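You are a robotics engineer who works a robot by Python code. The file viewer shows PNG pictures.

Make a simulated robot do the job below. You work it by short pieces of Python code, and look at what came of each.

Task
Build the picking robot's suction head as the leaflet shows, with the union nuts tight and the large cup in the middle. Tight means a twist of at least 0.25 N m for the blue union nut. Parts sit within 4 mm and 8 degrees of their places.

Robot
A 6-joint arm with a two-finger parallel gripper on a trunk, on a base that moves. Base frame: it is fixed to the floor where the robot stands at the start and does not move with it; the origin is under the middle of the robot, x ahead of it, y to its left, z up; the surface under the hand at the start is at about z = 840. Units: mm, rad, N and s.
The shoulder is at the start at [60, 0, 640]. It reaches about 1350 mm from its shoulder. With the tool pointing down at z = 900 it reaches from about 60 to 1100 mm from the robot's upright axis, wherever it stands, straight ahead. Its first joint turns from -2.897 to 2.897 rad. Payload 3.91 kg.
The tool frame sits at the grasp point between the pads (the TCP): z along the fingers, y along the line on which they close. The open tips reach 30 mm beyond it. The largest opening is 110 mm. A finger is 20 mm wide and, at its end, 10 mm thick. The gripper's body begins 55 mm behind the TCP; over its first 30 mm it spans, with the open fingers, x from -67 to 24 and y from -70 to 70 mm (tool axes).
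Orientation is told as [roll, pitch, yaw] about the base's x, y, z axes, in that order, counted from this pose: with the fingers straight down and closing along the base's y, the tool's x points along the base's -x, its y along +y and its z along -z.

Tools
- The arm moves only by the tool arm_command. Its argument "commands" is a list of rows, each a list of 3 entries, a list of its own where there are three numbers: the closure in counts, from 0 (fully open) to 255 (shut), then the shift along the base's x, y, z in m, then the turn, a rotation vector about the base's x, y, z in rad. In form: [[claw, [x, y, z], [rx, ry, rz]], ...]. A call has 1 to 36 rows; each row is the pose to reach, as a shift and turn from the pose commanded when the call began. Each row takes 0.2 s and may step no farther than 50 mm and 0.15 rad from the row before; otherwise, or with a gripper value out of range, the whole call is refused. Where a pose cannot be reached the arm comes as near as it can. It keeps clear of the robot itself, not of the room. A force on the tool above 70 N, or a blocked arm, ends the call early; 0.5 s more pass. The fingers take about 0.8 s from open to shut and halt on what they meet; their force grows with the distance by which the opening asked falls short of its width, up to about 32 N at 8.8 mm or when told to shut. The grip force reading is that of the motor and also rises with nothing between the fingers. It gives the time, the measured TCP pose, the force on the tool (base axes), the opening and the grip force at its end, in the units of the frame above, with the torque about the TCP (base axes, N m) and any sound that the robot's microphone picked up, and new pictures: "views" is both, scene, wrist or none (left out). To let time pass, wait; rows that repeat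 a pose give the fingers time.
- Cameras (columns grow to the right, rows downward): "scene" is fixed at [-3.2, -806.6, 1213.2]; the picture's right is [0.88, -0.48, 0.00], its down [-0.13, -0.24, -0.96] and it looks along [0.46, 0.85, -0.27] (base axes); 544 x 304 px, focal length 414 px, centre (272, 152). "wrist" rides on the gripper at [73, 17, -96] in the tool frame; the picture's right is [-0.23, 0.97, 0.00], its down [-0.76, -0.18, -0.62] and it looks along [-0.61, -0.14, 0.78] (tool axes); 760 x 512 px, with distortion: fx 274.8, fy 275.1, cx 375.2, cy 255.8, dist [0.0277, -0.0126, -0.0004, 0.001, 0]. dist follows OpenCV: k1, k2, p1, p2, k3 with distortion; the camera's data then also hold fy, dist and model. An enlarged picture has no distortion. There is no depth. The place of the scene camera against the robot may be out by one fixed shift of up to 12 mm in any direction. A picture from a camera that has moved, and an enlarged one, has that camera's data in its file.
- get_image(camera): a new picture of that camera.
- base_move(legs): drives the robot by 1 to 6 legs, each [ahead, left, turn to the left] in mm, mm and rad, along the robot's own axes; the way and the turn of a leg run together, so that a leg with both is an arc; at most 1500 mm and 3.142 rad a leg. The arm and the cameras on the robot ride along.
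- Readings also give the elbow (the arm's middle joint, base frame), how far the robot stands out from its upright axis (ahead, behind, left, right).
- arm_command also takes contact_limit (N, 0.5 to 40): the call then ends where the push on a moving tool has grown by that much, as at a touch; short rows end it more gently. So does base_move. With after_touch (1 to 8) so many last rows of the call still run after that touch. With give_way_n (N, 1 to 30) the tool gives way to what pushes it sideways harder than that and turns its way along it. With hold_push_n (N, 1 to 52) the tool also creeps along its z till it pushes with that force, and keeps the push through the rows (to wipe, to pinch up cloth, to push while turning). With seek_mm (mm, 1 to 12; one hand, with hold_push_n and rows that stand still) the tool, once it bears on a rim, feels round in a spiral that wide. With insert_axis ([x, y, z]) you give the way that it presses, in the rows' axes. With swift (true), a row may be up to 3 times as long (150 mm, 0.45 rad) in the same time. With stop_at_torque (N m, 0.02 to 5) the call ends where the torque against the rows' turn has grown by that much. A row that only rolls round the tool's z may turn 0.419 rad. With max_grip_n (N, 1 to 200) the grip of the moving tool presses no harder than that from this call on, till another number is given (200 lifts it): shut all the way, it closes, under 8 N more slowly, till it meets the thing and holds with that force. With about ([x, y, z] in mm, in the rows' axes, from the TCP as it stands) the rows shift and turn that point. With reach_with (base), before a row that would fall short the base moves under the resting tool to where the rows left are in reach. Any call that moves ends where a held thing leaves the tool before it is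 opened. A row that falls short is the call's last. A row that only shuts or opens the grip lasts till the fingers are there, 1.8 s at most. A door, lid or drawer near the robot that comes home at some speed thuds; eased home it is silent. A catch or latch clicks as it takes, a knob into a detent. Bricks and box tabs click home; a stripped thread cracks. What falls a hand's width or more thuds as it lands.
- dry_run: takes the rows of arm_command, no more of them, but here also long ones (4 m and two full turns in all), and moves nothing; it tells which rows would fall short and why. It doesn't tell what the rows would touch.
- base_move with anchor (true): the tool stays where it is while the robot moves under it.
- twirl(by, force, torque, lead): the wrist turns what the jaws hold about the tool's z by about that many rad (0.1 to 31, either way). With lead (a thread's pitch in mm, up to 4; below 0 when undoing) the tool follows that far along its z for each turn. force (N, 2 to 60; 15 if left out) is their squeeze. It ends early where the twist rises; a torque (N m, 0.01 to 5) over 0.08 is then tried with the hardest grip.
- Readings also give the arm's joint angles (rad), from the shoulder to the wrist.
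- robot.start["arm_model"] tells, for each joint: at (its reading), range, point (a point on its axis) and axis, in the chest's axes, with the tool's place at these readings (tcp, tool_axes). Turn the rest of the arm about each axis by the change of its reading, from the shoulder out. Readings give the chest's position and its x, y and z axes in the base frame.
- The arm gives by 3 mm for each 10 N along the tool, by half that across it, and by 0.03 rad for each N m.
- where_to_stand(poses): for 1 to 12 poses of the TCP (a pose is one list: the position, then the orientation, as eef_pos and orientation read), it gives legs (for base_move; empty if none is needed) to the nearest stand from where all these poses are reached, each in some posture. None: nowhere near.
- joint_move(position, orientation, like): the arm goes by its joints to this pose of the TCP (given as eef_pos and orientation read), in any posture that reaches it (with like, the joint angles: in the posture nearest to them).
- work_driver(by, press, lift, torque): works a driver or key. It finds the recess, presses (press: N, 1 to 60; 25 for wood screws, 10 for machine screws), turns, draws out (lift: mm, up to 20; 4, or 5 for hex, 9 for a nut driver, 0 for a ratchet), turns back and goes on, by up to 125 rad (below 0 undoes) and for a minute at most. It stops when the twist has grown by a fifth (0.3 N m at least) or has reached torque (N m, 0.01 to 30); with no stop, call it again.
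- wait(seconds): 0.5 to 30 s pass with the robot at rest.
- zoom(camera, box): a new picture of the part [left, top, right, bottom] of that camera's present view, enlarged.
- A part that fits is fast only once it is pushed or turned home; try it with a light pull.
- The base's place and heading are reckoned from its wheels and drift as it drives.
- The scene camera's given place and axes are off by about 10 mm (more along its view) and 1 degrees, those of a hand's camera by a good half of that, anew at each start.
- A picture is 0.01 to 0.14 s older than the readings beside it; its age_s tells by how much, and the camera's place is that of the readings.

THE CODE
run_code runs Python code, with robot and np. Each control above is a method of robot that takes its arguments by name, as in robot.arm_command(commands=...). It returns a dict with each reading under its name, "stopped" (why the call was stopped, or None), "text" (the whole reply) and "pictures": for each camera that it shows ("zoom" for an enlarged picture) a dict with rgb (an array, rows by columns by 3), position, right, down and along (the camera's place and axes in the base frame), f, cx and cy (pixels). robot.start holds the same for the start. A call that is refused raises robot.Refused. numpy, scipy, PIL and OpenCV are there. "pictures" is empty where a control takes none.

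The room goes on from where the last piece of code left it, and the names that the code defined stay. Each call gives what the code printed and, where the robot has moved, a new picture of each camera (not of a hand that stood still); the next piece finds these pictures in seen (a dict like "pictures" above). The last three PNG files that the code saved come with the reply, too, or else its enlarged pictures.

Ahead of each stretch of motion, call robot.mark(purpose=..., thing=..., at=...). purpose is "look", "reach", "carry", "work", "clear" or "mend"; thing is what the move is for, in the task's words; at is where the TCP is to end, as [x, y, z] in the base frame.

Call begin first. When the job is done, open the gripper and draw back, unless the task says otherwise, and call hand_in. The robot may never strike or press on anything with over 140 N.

Request:
begin()

```text
The code runs in /workdir/runs/start0.
time_s: 0.0
eef_pos: [589.4, 82.6, 1150.4]
orientation: [0.001, 0.001, 0.001]
ft_force: [-0.3, 0.1, 0.1]
torque: [0.0, 0.07, -0.02]
grip_width: 110.0
grasp_force: 0.1
joint angles: [-0.157, -0.084, 0.0, 1.511, 0.0, 1.712, 0.157]
elbow: [56.1, 0.5, 1236.2]
robot x, y, heading: [0.8, 0.3, -0.001]
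stands out: [706.0, 305.0, 305.0, 305.0]
chest position: [62.2, 0.0, 638.5]
chest axes: [[1.0, 0.0, -0.0025], [0.0, 1.0, -0.0003], [0.0025, 0.0003, 1.0]]
at 0 s; pictures: scene, wrist
```

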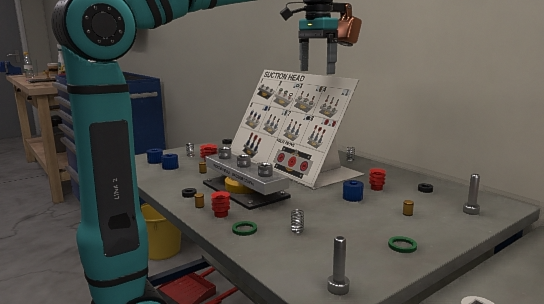

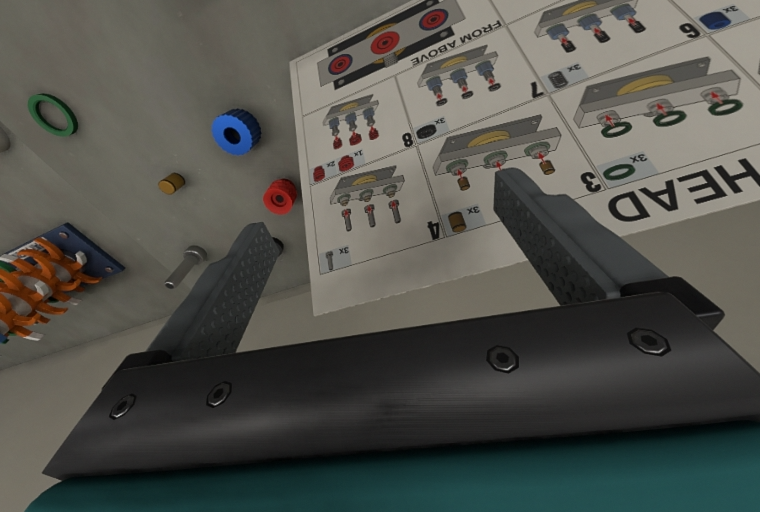

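```python
from PIL import Image
print(robot.start.keys())
print(robot.start['arm_model'])
def save(p,name,scale=1):
    im=Image.fromarray(p['rgb'] if isinstance(p,dict) else p)
    if scale!=1: im=im.resize((int(im.width*scale),int(im.height*scale)),Image.LANCZOS)
    im.save(name)
r=robot.zoom(camera='scene',box=[228,62,368,192])
print(r['text']); z=r['pictures']['zoom']; print({k:v for k,v in z.items() if k!='rgb'}, z['rgb'].shape)
save(z,'a.png')
for k,p in robot.start['pictures'].items(): print(k,{k:v for k,v in p.items() if k!='rgb'})
```

```text
dict_keys(['stopped', 'text', 'time_s', 'eef_pos', 'orientation', 'ft_force', 'torque', 'grip_width', 'grasp_force', 'joint angles', 'elbow', 'robot x, y, heading', 'stands out', 'chest position', 'chest axes', 'pictures', 'arm_model'])
{'at': [-0.15673, -0.0843, 0.0, 1.51233, -0.00035, 1.71199, 0.15691], 'range': [[-2.86234, 2.86234], [-1.46608, 2.05949], [0.0, 0.0], [0.03491, 2.56563], [-2.86234, 2.86234], [-2.00713, 2.00713], [-3.00197, 3.00197]], 'point': [[-1.3, -0.1, -149.3], [-1.6, -0.2, 0.7], [-16.9, -2.5, 177.8], [-6.9, -0.9, 595.3], [157.6, 25.1, 666.4], [521.2, 82.6, 720.3], [521.5, 82.6, 650.3]], 'axis': [[0.0025, 0.0003, -1.0], [-0.1562, 0.9877, -0.0001], [0.0, 0.0, 0.0], [-0.1562, 0.9877, -0.0001], [0.9773, 0.1545, 0.1449], [-0.1561, 0.9877, -0.0004], [0.0042, 0.0002, -1.0]], 'slides': [False, False, False, False, False, False, False], 'tcp': [522.1, 82.7, 515.3], 'tool_axes': [[-1.0, 0.0001, -0.0042], [0.0001, 1.0, 0.0002], [0.0042, 0.0002, -1.0]]}
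2.34 times; it has an f, cx and cy of its own
{'position': array([  -3.2, -806.6, 1213.2]), 'right': array([ 0.8797, -0.4756,  0.    ]), 'down': array([-0.1271, -0.2351, -0.9636]), 'along': array([ 0.4583,  0.8477, -0.2672]), 'f': 969.3, 'cx': 211.2, 'cy': 210.5, 'age_s': 0.031} (304, 544, 3)
scene {'position': array([  -3.2, -806.6, 1213.2]), 'right': array([ 0.8797, -0.4756,  0.    ]), 'down': array([-0.1271, -0.2351, -0.9636]), 'along': array([ 0.4583,  0.8477, -0.2672]), 'f': 414.5, 'cx': 272.0, 'cy': 152.0, 'age_s': 0.031}
wrist {'position': array([ 514.7,  100.6, 1247.3]), 'right': array([ 2.276e-01,  9.738e-01, -6.000e-04]), 'down': array([ 0.7615, -0.1775,  0.6234]), 'along': array([ 0.6069, -0.1422, -0.782 ]), 'f': 274.8, 'cx': 375.2, 'cy': 255.8, 'fy': 275.1, 'dist': array([ 0.0277, -0.0126, -0.0004,  0.001 ,  0.    ]), 'model': 'radial', 'age_s': 0.033}
at 0 s; pictures: a.png
```

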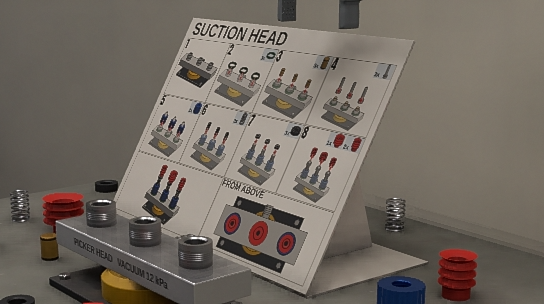

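```python
def zm(cam,box,name=None,scale=1):
    z=robot.zoom(camera=cam,box=box)['pictures']['zoom']
    if name: save(z,name,scale)
    return z
def mosaic(ims,cols,name,scale=1):
    ims=[i['rgb'] if isinstance(i,dict) else i for i in ims]
    h=max(i.shape[0] for i in ims); w=max(i.shape[1] for i in ims)
    rows=(len(ims)+cols-1)//cols
    M=np.zeros((rows*h,cols*w,3),np.uint8)
    for k,i in enumerate(ims):
        M[(k//cols)*h:(k//cols)*h+i.shape[0],(k%cols)*w:(k%cols)*w+i.shape[1]]=i
    save(M,name,scale)
a=[zm('scene',b) for b in ([250,72,320,112],[295,78,365,118],[240,100,310,140],[280,105,350,145],[230,125,300,165],[260,138,330,178])]
mosaic(a,2,'a.png',1.5)
b=[zm('wrist',bx) for bx in ([300,80,460,190],[300,160,460,280],[410,110,600,240],[560,40,760,200])]
mosaic([i['rgb'][::-1,::-1] for i in b],2,'b.png')
b=[zm('wrist',bx) for bx in ([300,0,480,110],[390,30,550,140],[520,0,680,100],[640,0,760,80])]
mosaic([i['rgb'][::-1,::-1] for i in b],2,'c.png')
```

```text
at 0 s; pictures: a.png, b.png, c.png
```

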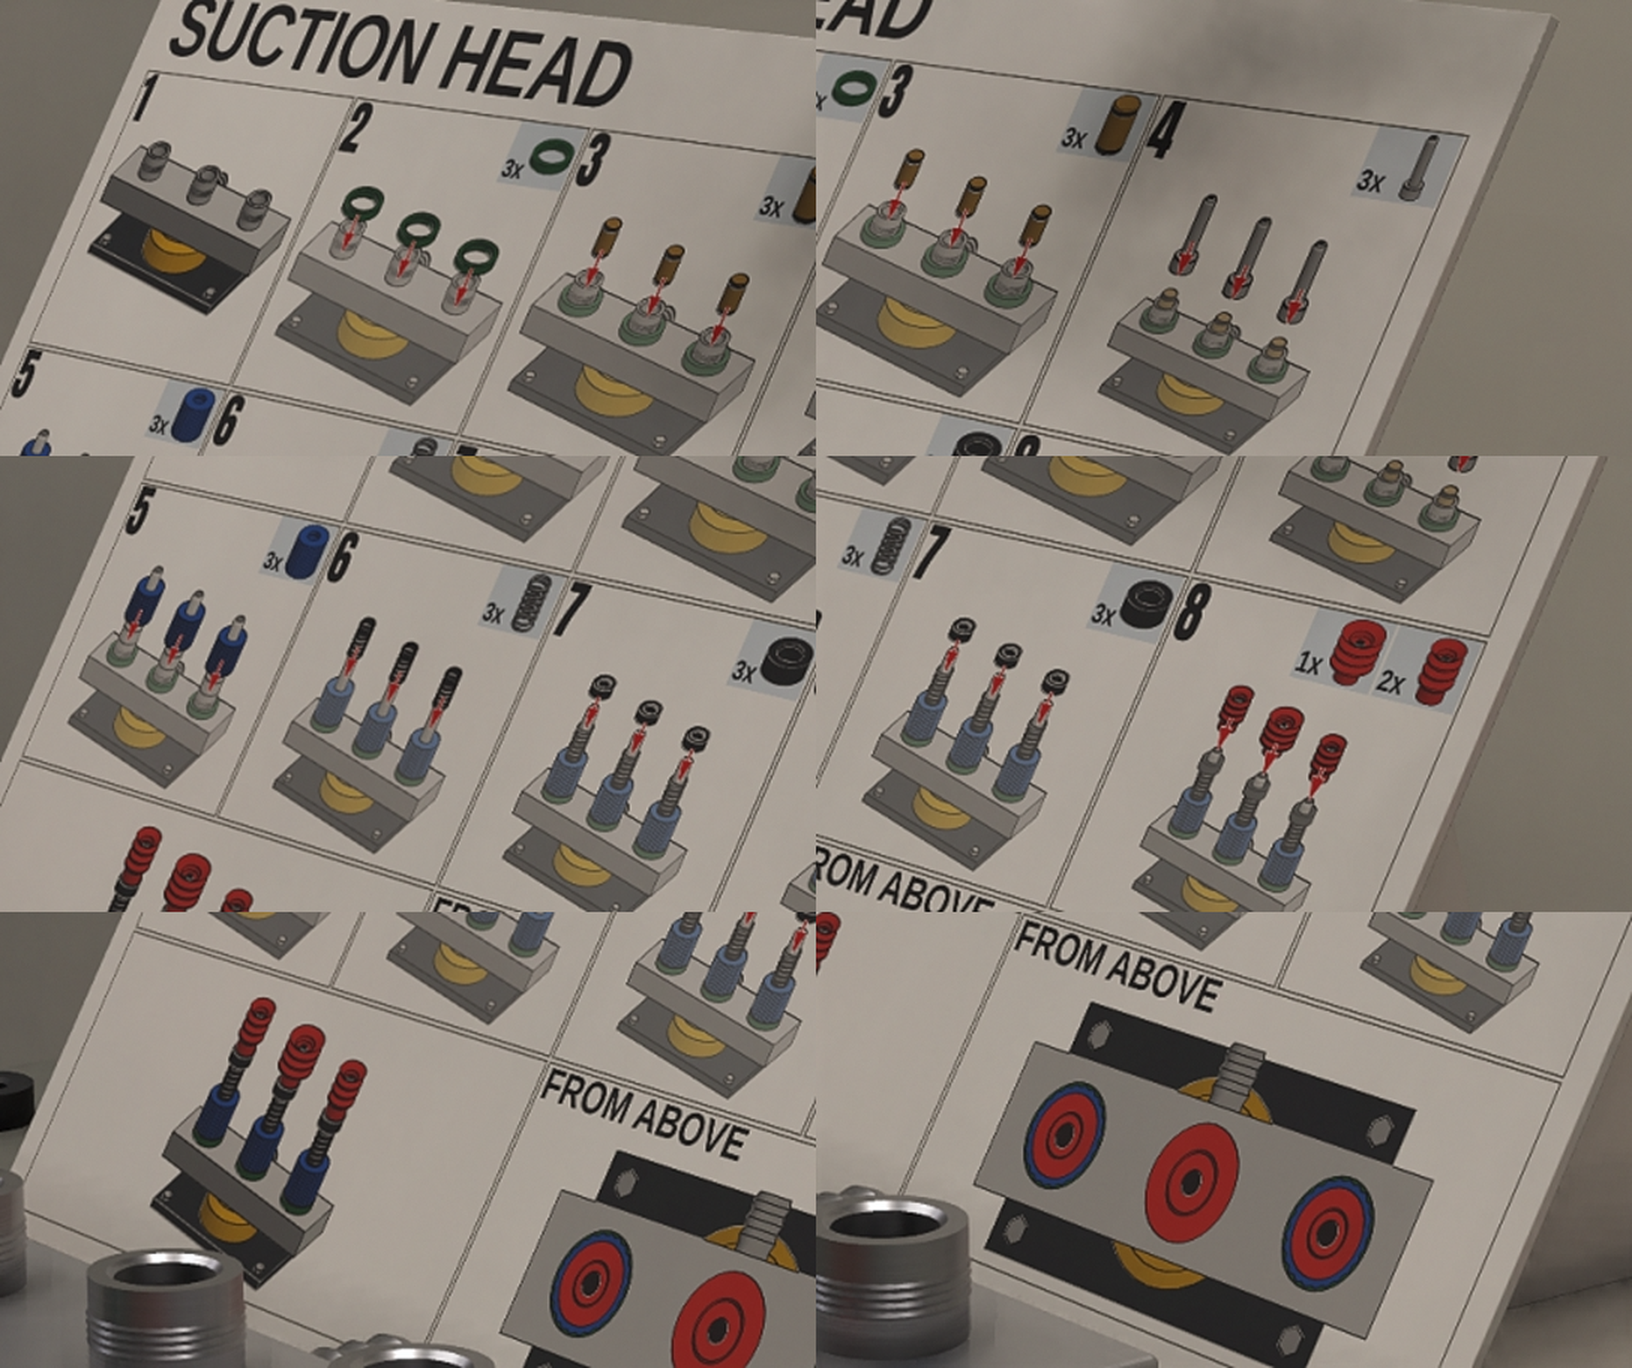

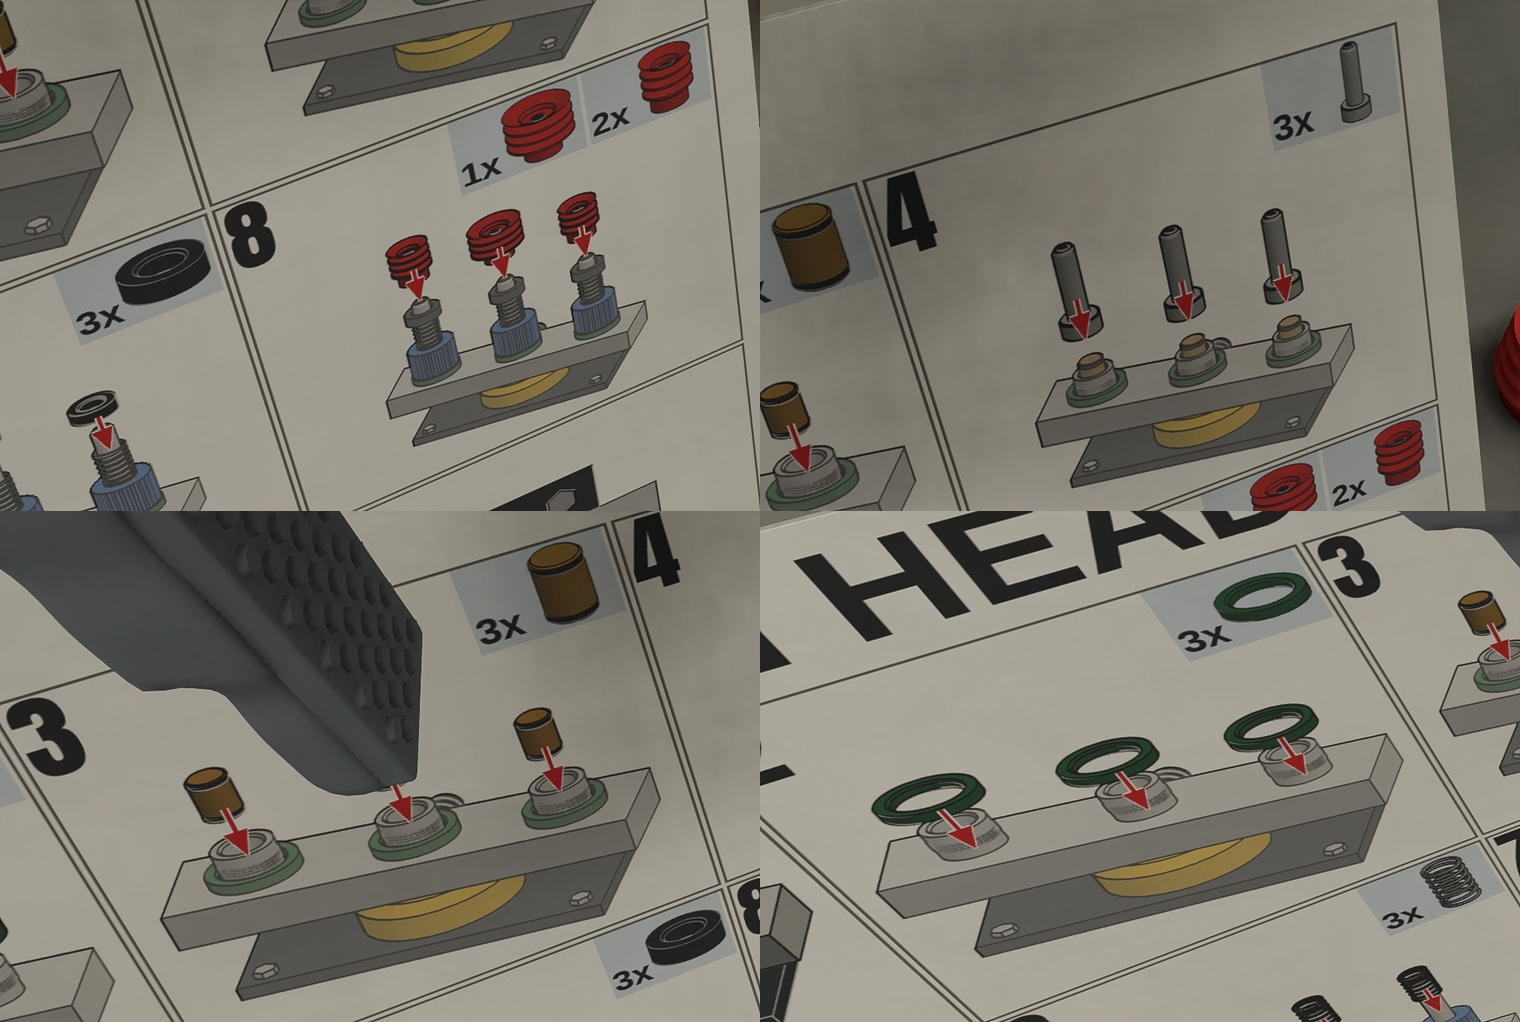

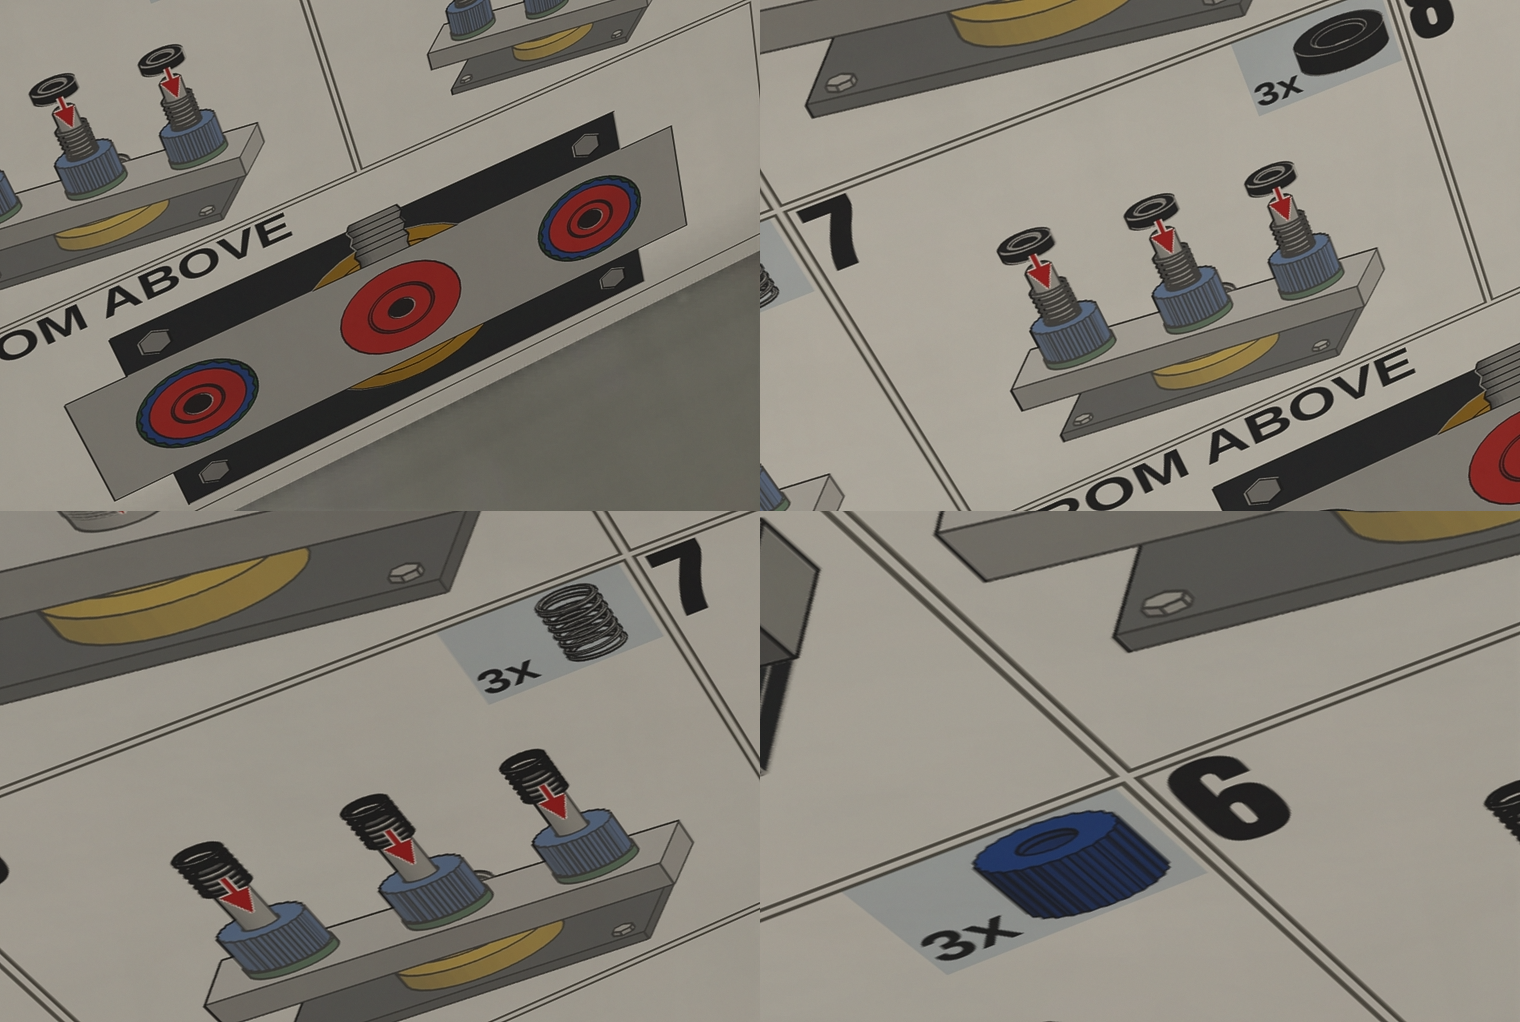

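```python
a=[zm('scene',b) for b in ([135,130,225,180],[195,135,295,191],[170,175,260,225],[220,195,320,251],[325,140,415,200],[390,165,490,221])]
mosaic(a,2,'a.png',1.5)
a=[zm('scene',b) for b in ([300,225,430,304],[430,230,544,304],[130,110,340,230],[330,120,544,240])]
mosaic(a,2,'b.png',1.5)
b=[zm('wrist',bx) for bx in ([0,60,150,160],[140,90,310,220],[140,210,310,310],[0,200,180,350])]
mosaic([i['rgb'][::-1,::-1] for i in b],2,'c.png')
```

```text
at 0 s; pictures: a.png, b.png, c.png
```

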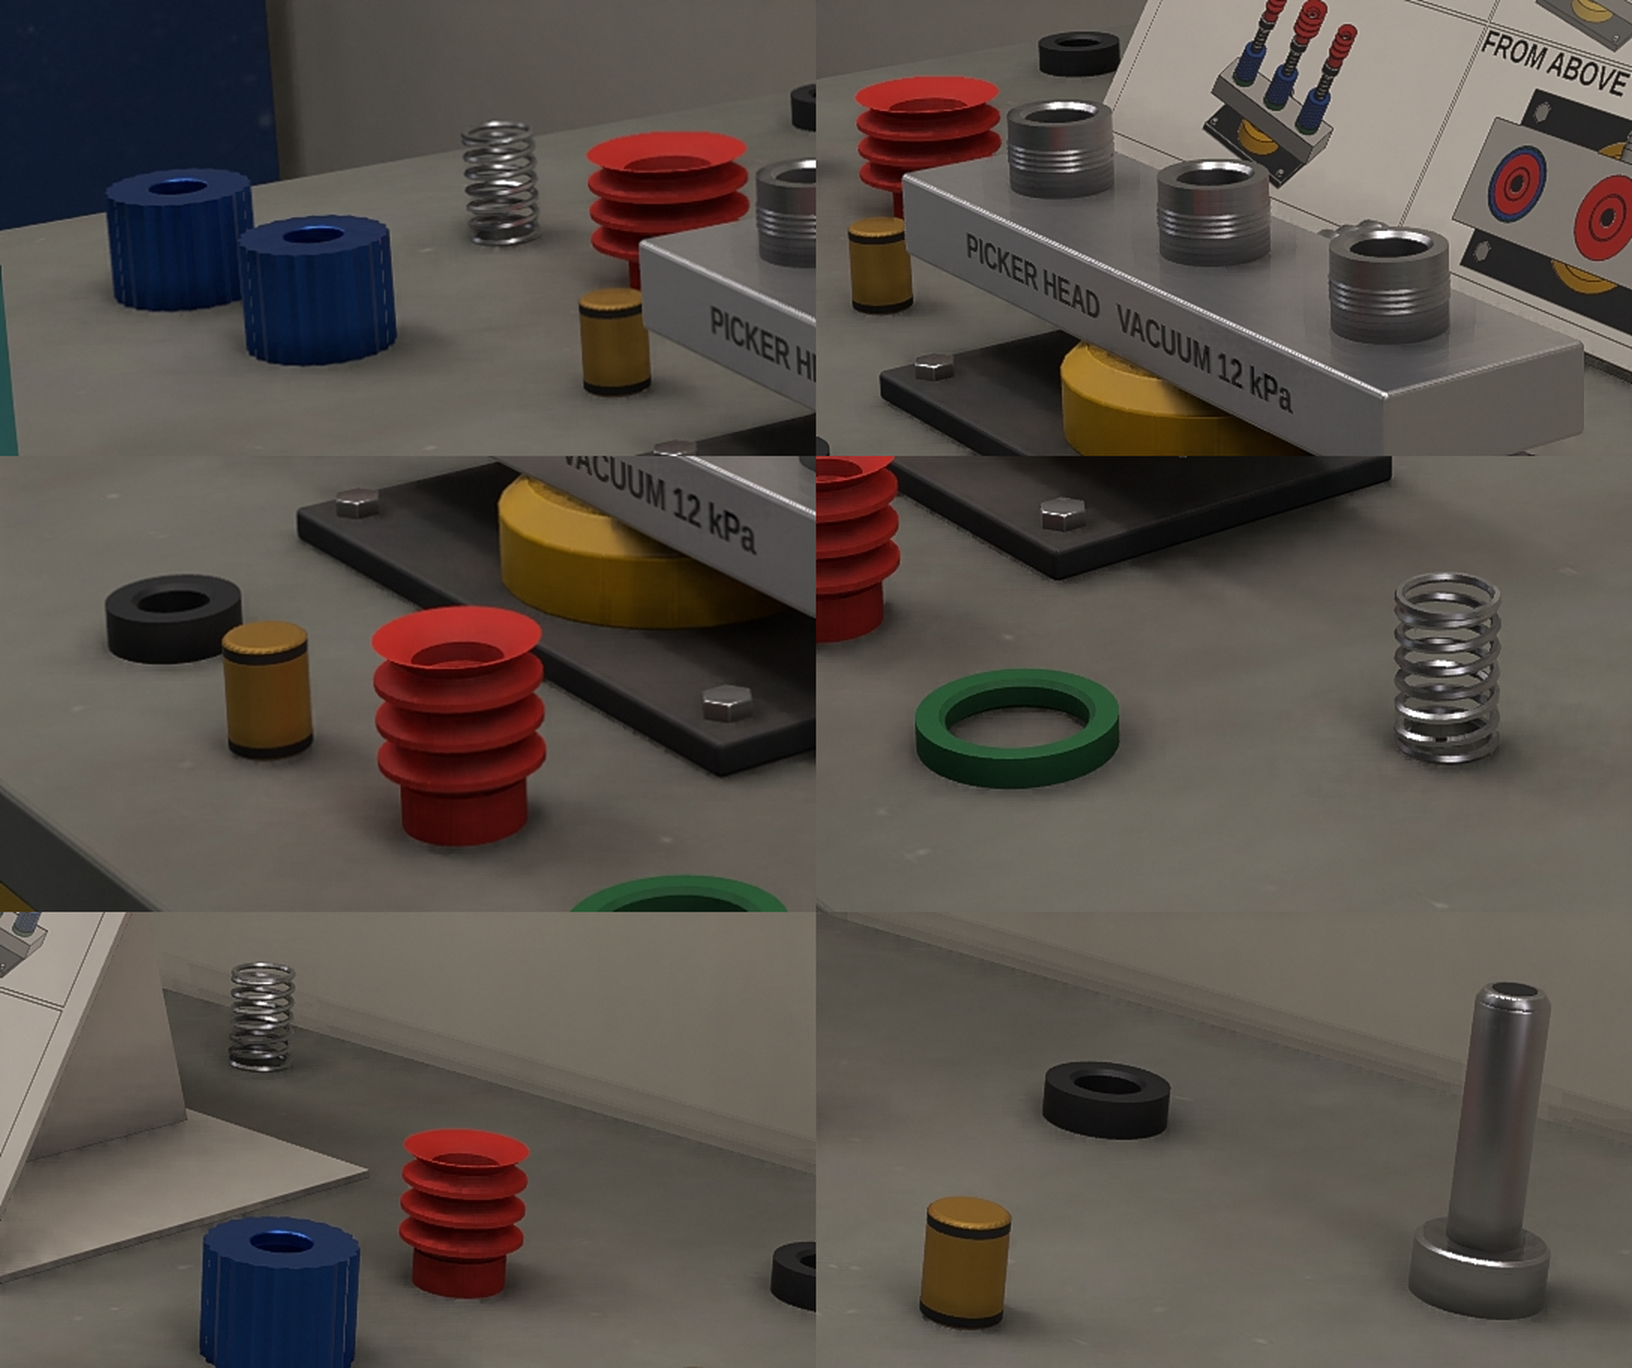

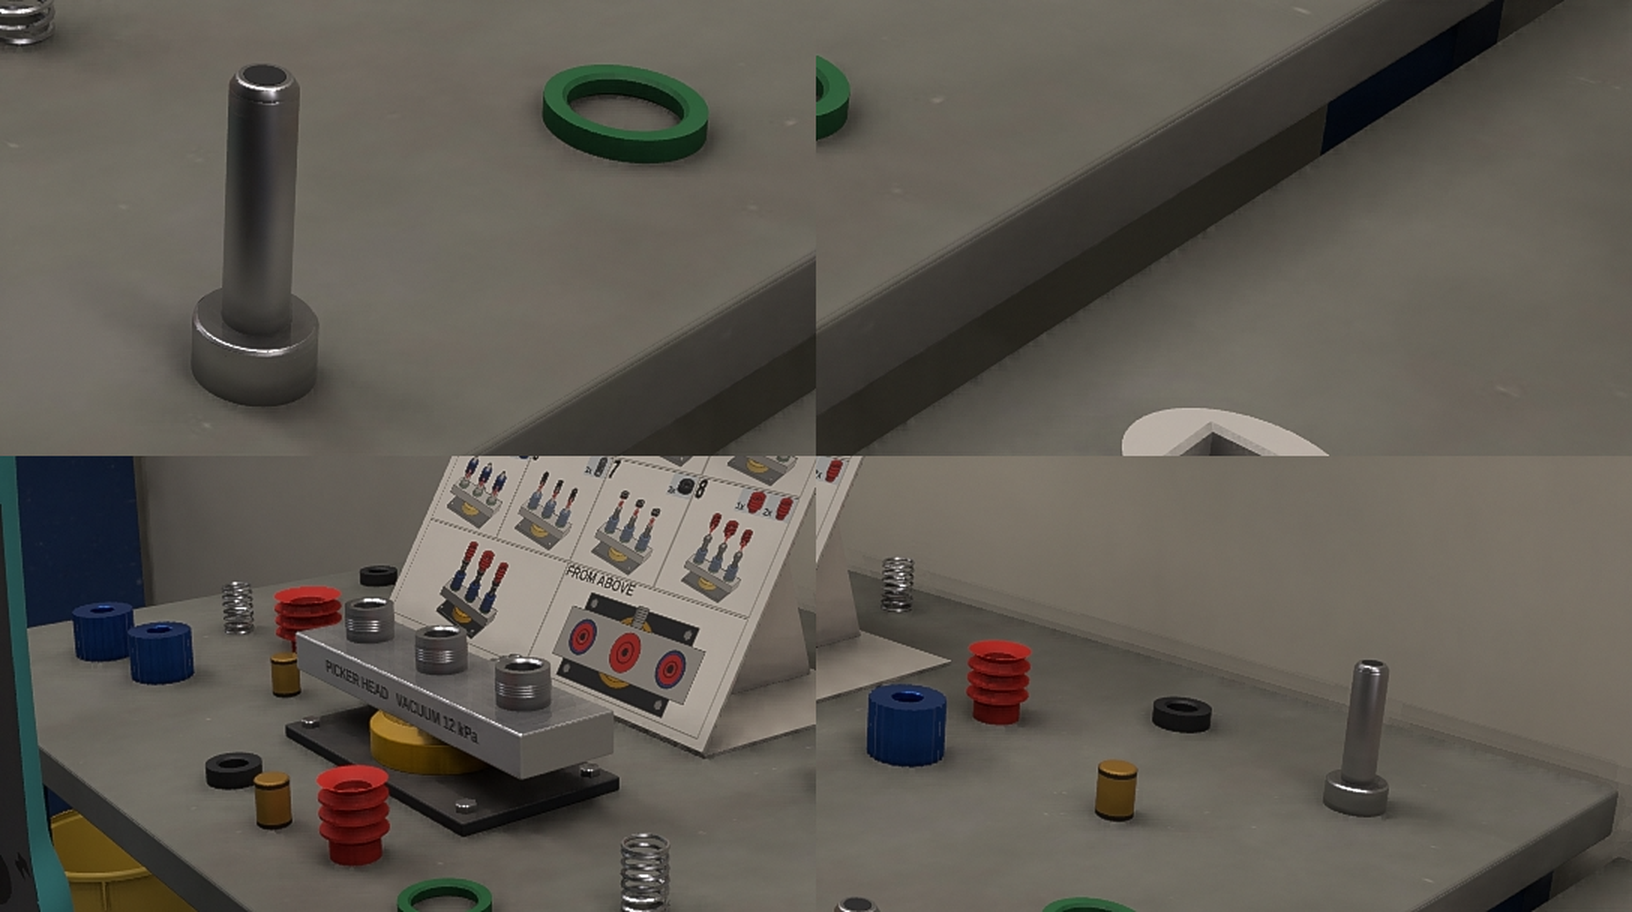

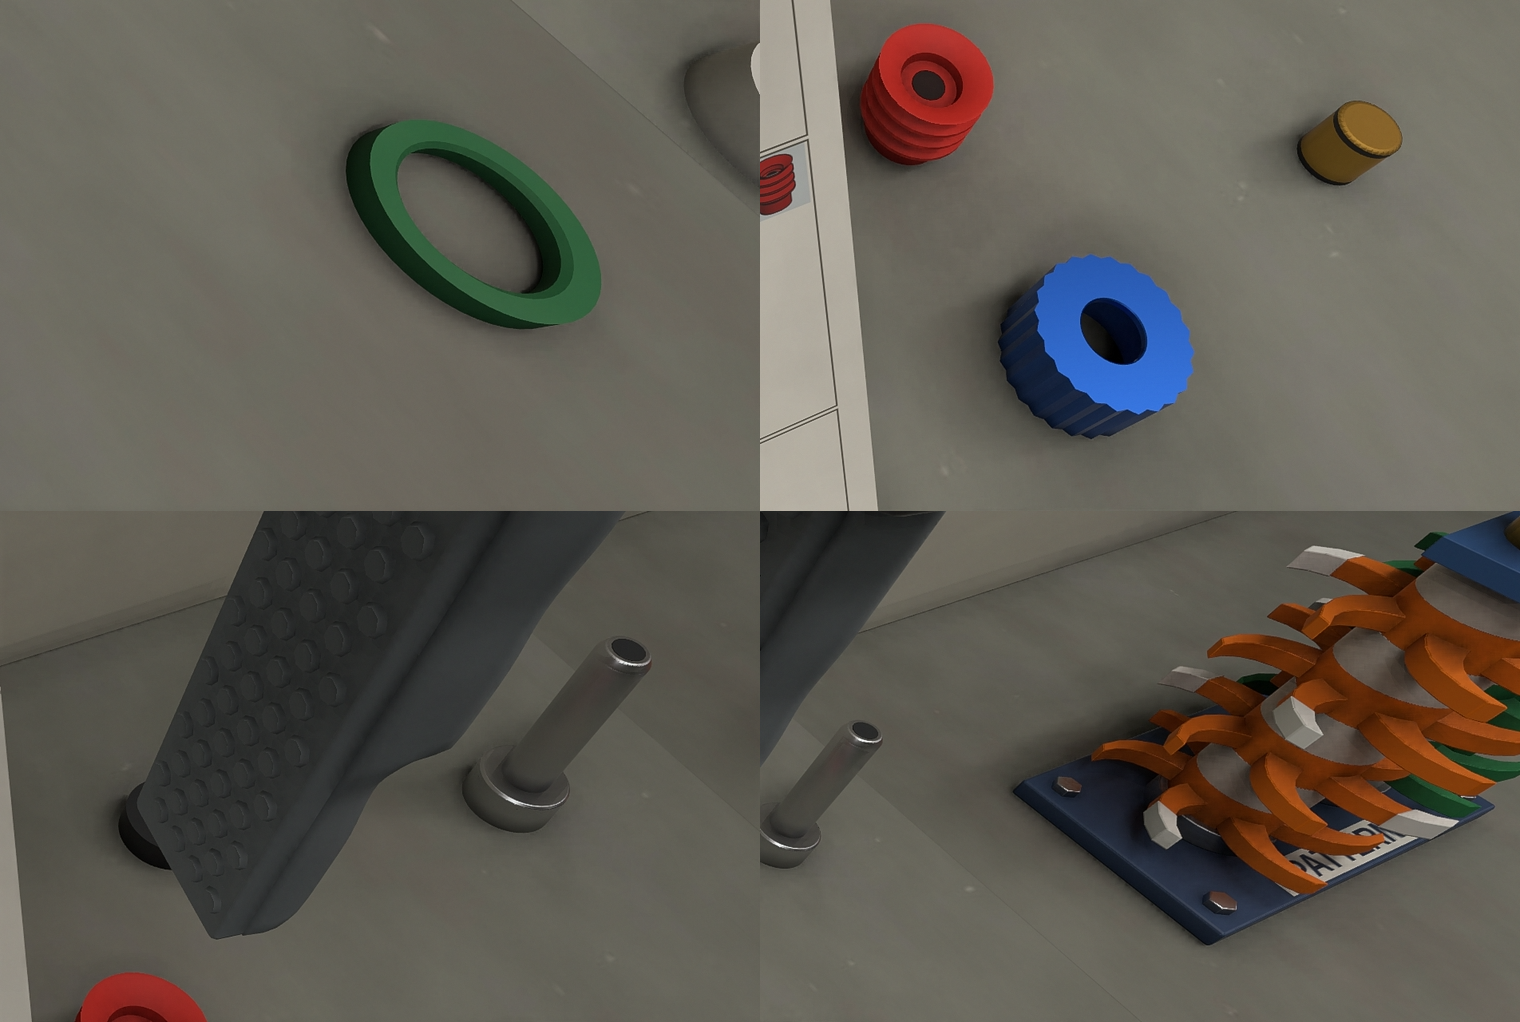

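```python
import cv2
from scipy.spatial.transform import Rotation as Rot
np.set_printoptions(precision=2,suppress=True,linewidth=160)
def ray(p,u,v):
    if 'dist' in p and p.get('dist') is not None:
        K=np.array([[p['f'],0,p['cx']],[0,p.get('fy',p['f']),p['cy']],[0,0,1]])
        x,y=cv2.undistortPoints(np.array([[[u,v]]],float),K,np.array(p['dist']))[0,0]
    else:
        x=(u-p['cx'])/p['f']; y=(v-p['cy'])/p.get('fy',p['f'])
    d=np.array(p['right'])*x+np.array(p['down'])*y+np.array(p['along'])
    return np.array(p['position'],float),d/np.linalg.norm(d)
def onz(p,u,v,z):
    o,d=ray(p,u,v); return o+d*(z-o[2])/d[2]
S0=robot.start['pictures']['scene']; W0=robot.start['pictures']['wrist']
pts={'ringA':(245,229,843),'ringB':(402,245,843),'filtA':(202.5,172,840),'filtB':(199.5,205.5,840),'filtC':(408,213,840),
'stemA':(339,289,840),'stemB':(472,212,840),'nutA':(155,161,840),'nutB':(170.5,167,840),'nutC':(353,198,840),
'sprA':(190.5,156,840),'sprB':(297,231,840),'sprC':(350,159,840),'colA':(227.5,143,840),'colB':(189.5,194.5,840),'colC':(425.5,190,840),
'cupL':(209,161,840),'cupB':(221,215,840),'cupC':(376.5,188,840),
'plate1':(203,183,840),'plate2':(250,211,840),'plate3':(291,198,840),'leafR':(314,189,840),'leafRb':(365,170,840),'tableFR':(540,209,840),'tableNL':(137,186,840),'tableN':(262,300,840),'tableL':(135,156,840)}
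for k,(u,v,z) in pts.items(): print(k,onz(S0,u,v,z))
print()
for k,(u,v,z) in {'ringB':(53,114,846),'nutC':(232,134,868),'filtC':(167,187,862),'cupC':(279,199,875),'stemB':(196,255,845)}.items(): print(k,onz(W0,u,v,z))
save(S0,'a.png',3)
```

```text
ringA [ 309.9  -113.82  843.  ]
ringB [ 537.23 -312.04  843.  ]
filtA [359.26 283.28 840.  ]
filtB [271.31  51.69 840.  ]
filtC [ 661.27 -207.07  840.  ]
stemA [ 352.67 -364.95  840.  ]
stemB [ 790.   -270.51  840.  ]
nutA [265.22 458.69 840.  ]
nutB [291.19 374.08 840.  ]
nutC [611.36 -79.76 840.  ]
sprA [380.27 460.73 840.  ]
sprB [ 400.03 -165.74  840.  ]
sprC [815.28 186.37 840.  ]
colA [552.36 563.08 840.  ]
colB [272.29 129.72 840.  ]
colC [ 807.59 -124.29  840.  ]
cupL [413.67 378.43 840.  ]
cupB [295.2  -21.25 840.  ]
cupC [708.38 -54.25 840.  ]
plate1 [329.4  193.64 840.  ]
plate2 [359.99 -31.81 840.  ]
plate3 [480.1  -8.8 840. ]
leafR [563.22  15.97 840.  ]
leafRb [781.92  75.89 840.  ]
tableFR [ 939.44 -332.42  840.  ]
tableNL [170.73 253.28 840.  ]
tableN [ 235.95 -333.29  840.  ]
tableL [221.28 546.68 840.  ]

ringB [ 497.97 -331.62  846.  ]
nutC [ 570.57 -103.45  868.  ]
filtC [ 616.85 -240.66  862.  ]
cupC [666.43 -81.67 875.  ]
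stemB [ 749.67 -295.92  845.  ]
at 0 s; pictures: a.png
```

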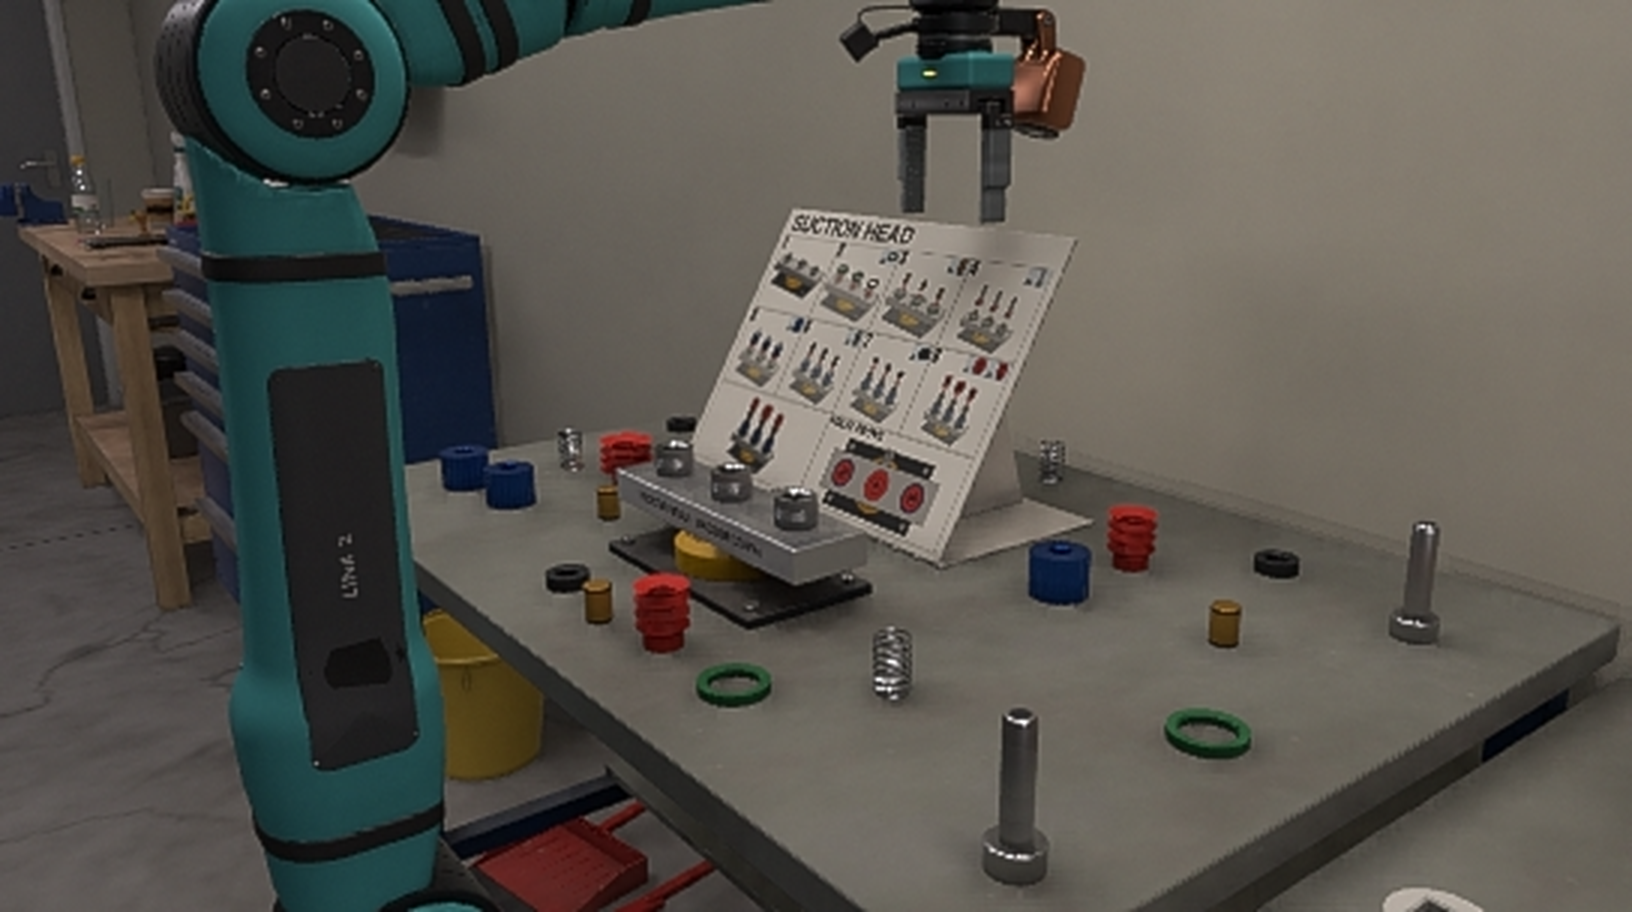

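```python
R0=np.diag([-1.,1.,-1.])
def toolR(o): return Rot.from_euler('xyz',o).as_matrix()@R0
def proj(p,X):
    X=np.atleast_2d(X)-np.array(p['position'])
    x=X@np.array(p['right']); y=X@np.array(p['down']); zc=X@np.array(p['along'])
    x=x/zc;y=y/zc
    if p.get('dist') is not None:
        k1,k2,p1,p2,k3=p['dist']; r2=x*x+y*y; s=1+k1*r2+k2*r2*r2+k3*r2**3
        x,y=x*s+2*p1*x*y+p2*(r2+2*x*x), y*s+p1*(r2+2*y*y)+2*p2*x*y
    return np.c_[p['f']*x+p['cx'],p.get('fy',p['f'])*y+p['cy']]
st=robot.start
Rt=toolR(st['orientation']); pt=np.array(st['eef_pos'])
print(st['eef_pos'],st['orientation'],st['grip_width'],st['joint angles'])
print('cam in tool',Rt.T@(W0['position']-pt),Rt.T@W0['right'],Rt.T@W0['down'],Rt.T@W0['along'])
zs=[zm('wrist',b) for b in ([200,200,320,280],[460,150,580,230],[130,260,310,380],[490,200,670,320])]
ims=[]
for z in zs:
    print({k:v for k,v in z.items() if k!='rgb'})
    im=np.clip(z['rgb'].astype(float)*1.8,0,255).astype(np.uint8).copy()
    for sy in(-1,1):
        for sx in(-1,1):
            for zz in (30,20,10,0,-10,-20,-30,-40,-55):
                u=proj(z,pt+Rt@np.array([10*sx,55*sy,zz]))[0]
                cv2.circle(im,(int(u[0]),int(u[1])),3,(255,0,0) if zz==30 else (0,255,0),-1)
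    ims.append(im)
mosaic(ims,2,'a.png')
a=[zm('scene',b) for b in ([270,0,380,80],[290,30,350,80])]
mosaic(a,2,'b.png',1.5)
```

```text
[589.4, 82.6, 1150.4] [0.001, 0.001, 0.001] 110.0 [-0.157, -0.084, 0.0, 1.511, 0.0, 1.712, 0.157]
cam in tool [ 74.78  18.17 -96.81] [-0.23  0.97  0.  ] [-0.76 -0.18 -0.62] [-0.61 -0.14  0.78]
{'position': array([ 514.7,  100.6, 1247.3]), 'right': array([ 0.23,  0.97, -0.  ]), 'down': array([ 0.76, -0.18,  0.62]), 'along': array([ 0.61, -0.14, -0.78]), 'f': 1757.7, 'cx': 1112.5, 'cy': 356.1, 'age_s': 0.033}
{'position': array([ 514.7,  100.6, 1247.3]), 'right': array([ 0.23,  0.97, -0.  ]), 'down': array([ 0.76, -0.18,  0.62]), 'along': array([ 0.61, -0.14, -0.78]), 'f': 1764.4, 'cx': -538.6, 'cy': 673.8, 'age_s': 0.033}
{'position': array([ 514.7,  100.6, 1247.3]), 'right': array([ 0.23,  0.97, -0.  ]), 'down': array([ 0.76, -0.18,  0.62]), 'along': array([ 0.61, -0.14, -0.78]), 'f': 1176.2, 'cx': 1037.6, 'cy': -17.8, 'age_s': 0.033}
{'position': array([ 514.7,  100.6, 1247.3]), 'right': array([ 0.23,  0.97, -0.  ]), 'down': array([ 0.76, -0.18,  0.62]), 'along': array([ 0.61, -0.14, -0.78]), 'f': 1178.3, 'cx': -485.2, 'cy': 237.3, 'age_s': 0.033}
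at 0 s; pictures: a.png, b.png
```

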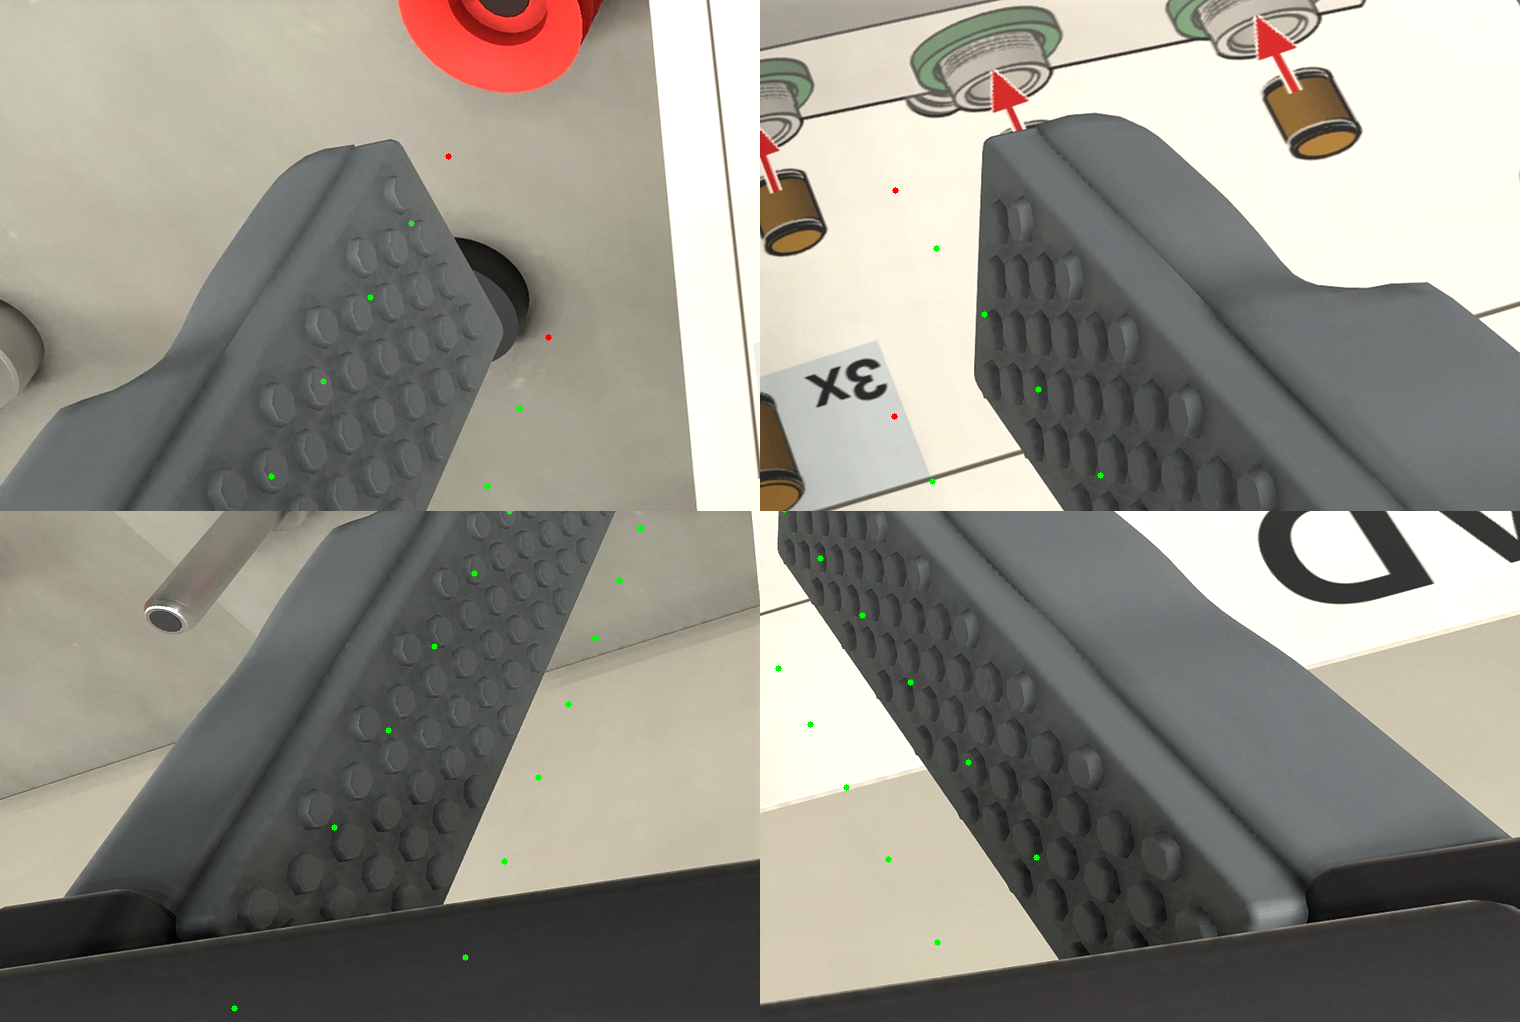

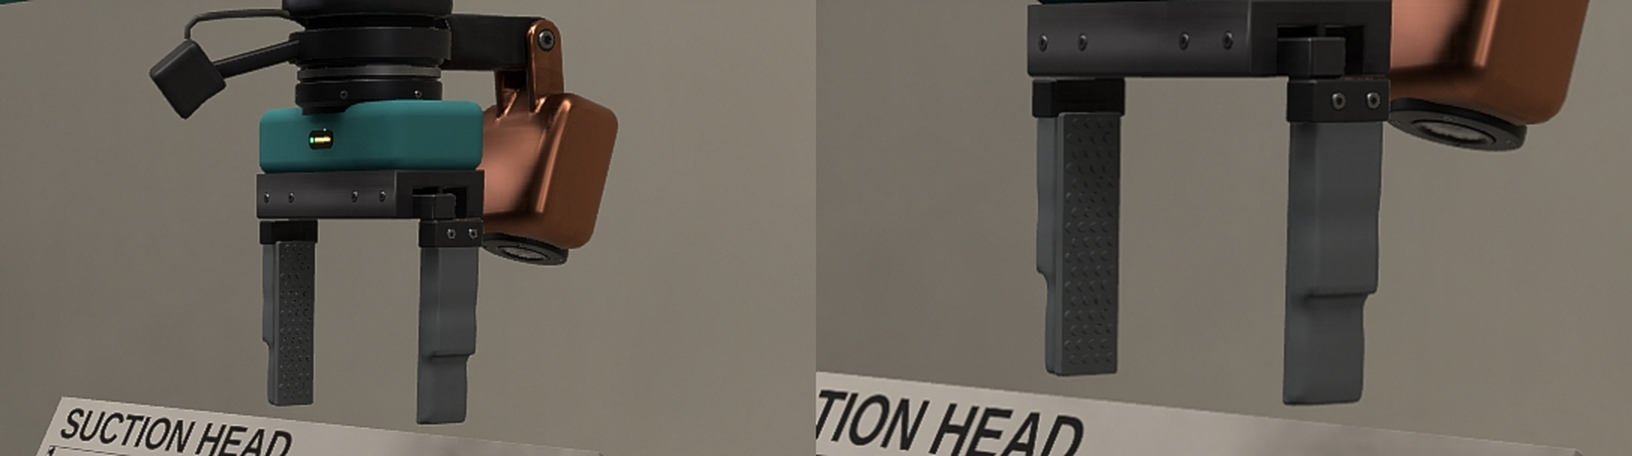

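```python
import pickle,time
from scipy.optimize import least_squares
from scipy import ndimage as ndi
VIEWS={}
def tiles(name,r,boxes=None):
    """keep the wrist picture and a grid of enlarged tiles at this pose"""
    w=robot.get_image(camera='wrist')
    v={'pos':np.array(r['eef_pos']),'ori':np.array(r['orientation']),'w':r['grip_width'],'full':w['pictures']['wrist'],'tiles':[],'q':r['joint angles']}
    if boxes is None:
        boxes=[[x,y,x+190,y+128] for y in (0,90,180,270) for x in (0,142,285,427,570)]
    for b in boxes: v['tiles'].append(zm('wrist',b))
    VIEWS[name]=v
    return v
t=time.time()
v=tiles('v0',st); print(time.time()-t)
print(robot.get_image(camera='wrist').keys())
print(repr(v['full']['position']),v['full']['right'].tolist(),v['full']['down'].tolist(),v['full']['along'].tolist())
FZ0=zs
# finger fit
obs=[(0,(10,-1),(398,141)),(0,(-10,-1),(503,335)),(1,(10,1),(225,140)),(1,(-10,1),(215,383))]
def f(x):
    out=[]
    for k,(fx,sy),uv in obs:
        z=dict(zs[k]); z['position']=z['position']+Rt@x[:3]
        out+=list(proj(z,pt+Rt@np.array([fx,sy*x[3],30]))[0]-uv)
    return out
s=least_squares(f,[0,0,0,55]); print(s.x,s.fun)
```

```text
14.065722942352295
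dict_keys(['stopped', 'text', 'taken', 'pictures'])
array([ 514.7,  100.6, 1247.3]) [0.2276, 0.9738, -0.0006] [0.7615, -0.1775, 0.6234] [0.6069, -0.1422, -0.782]
[-5.28 -2.18  5.74 57.31] [-2.3  -0.27  1.85 -2.89 -0.28  1.22  0.89  1.49]
at 0 s; pictures: 055_zoom.png, 056_zoom.png, 057_zoom.png
```

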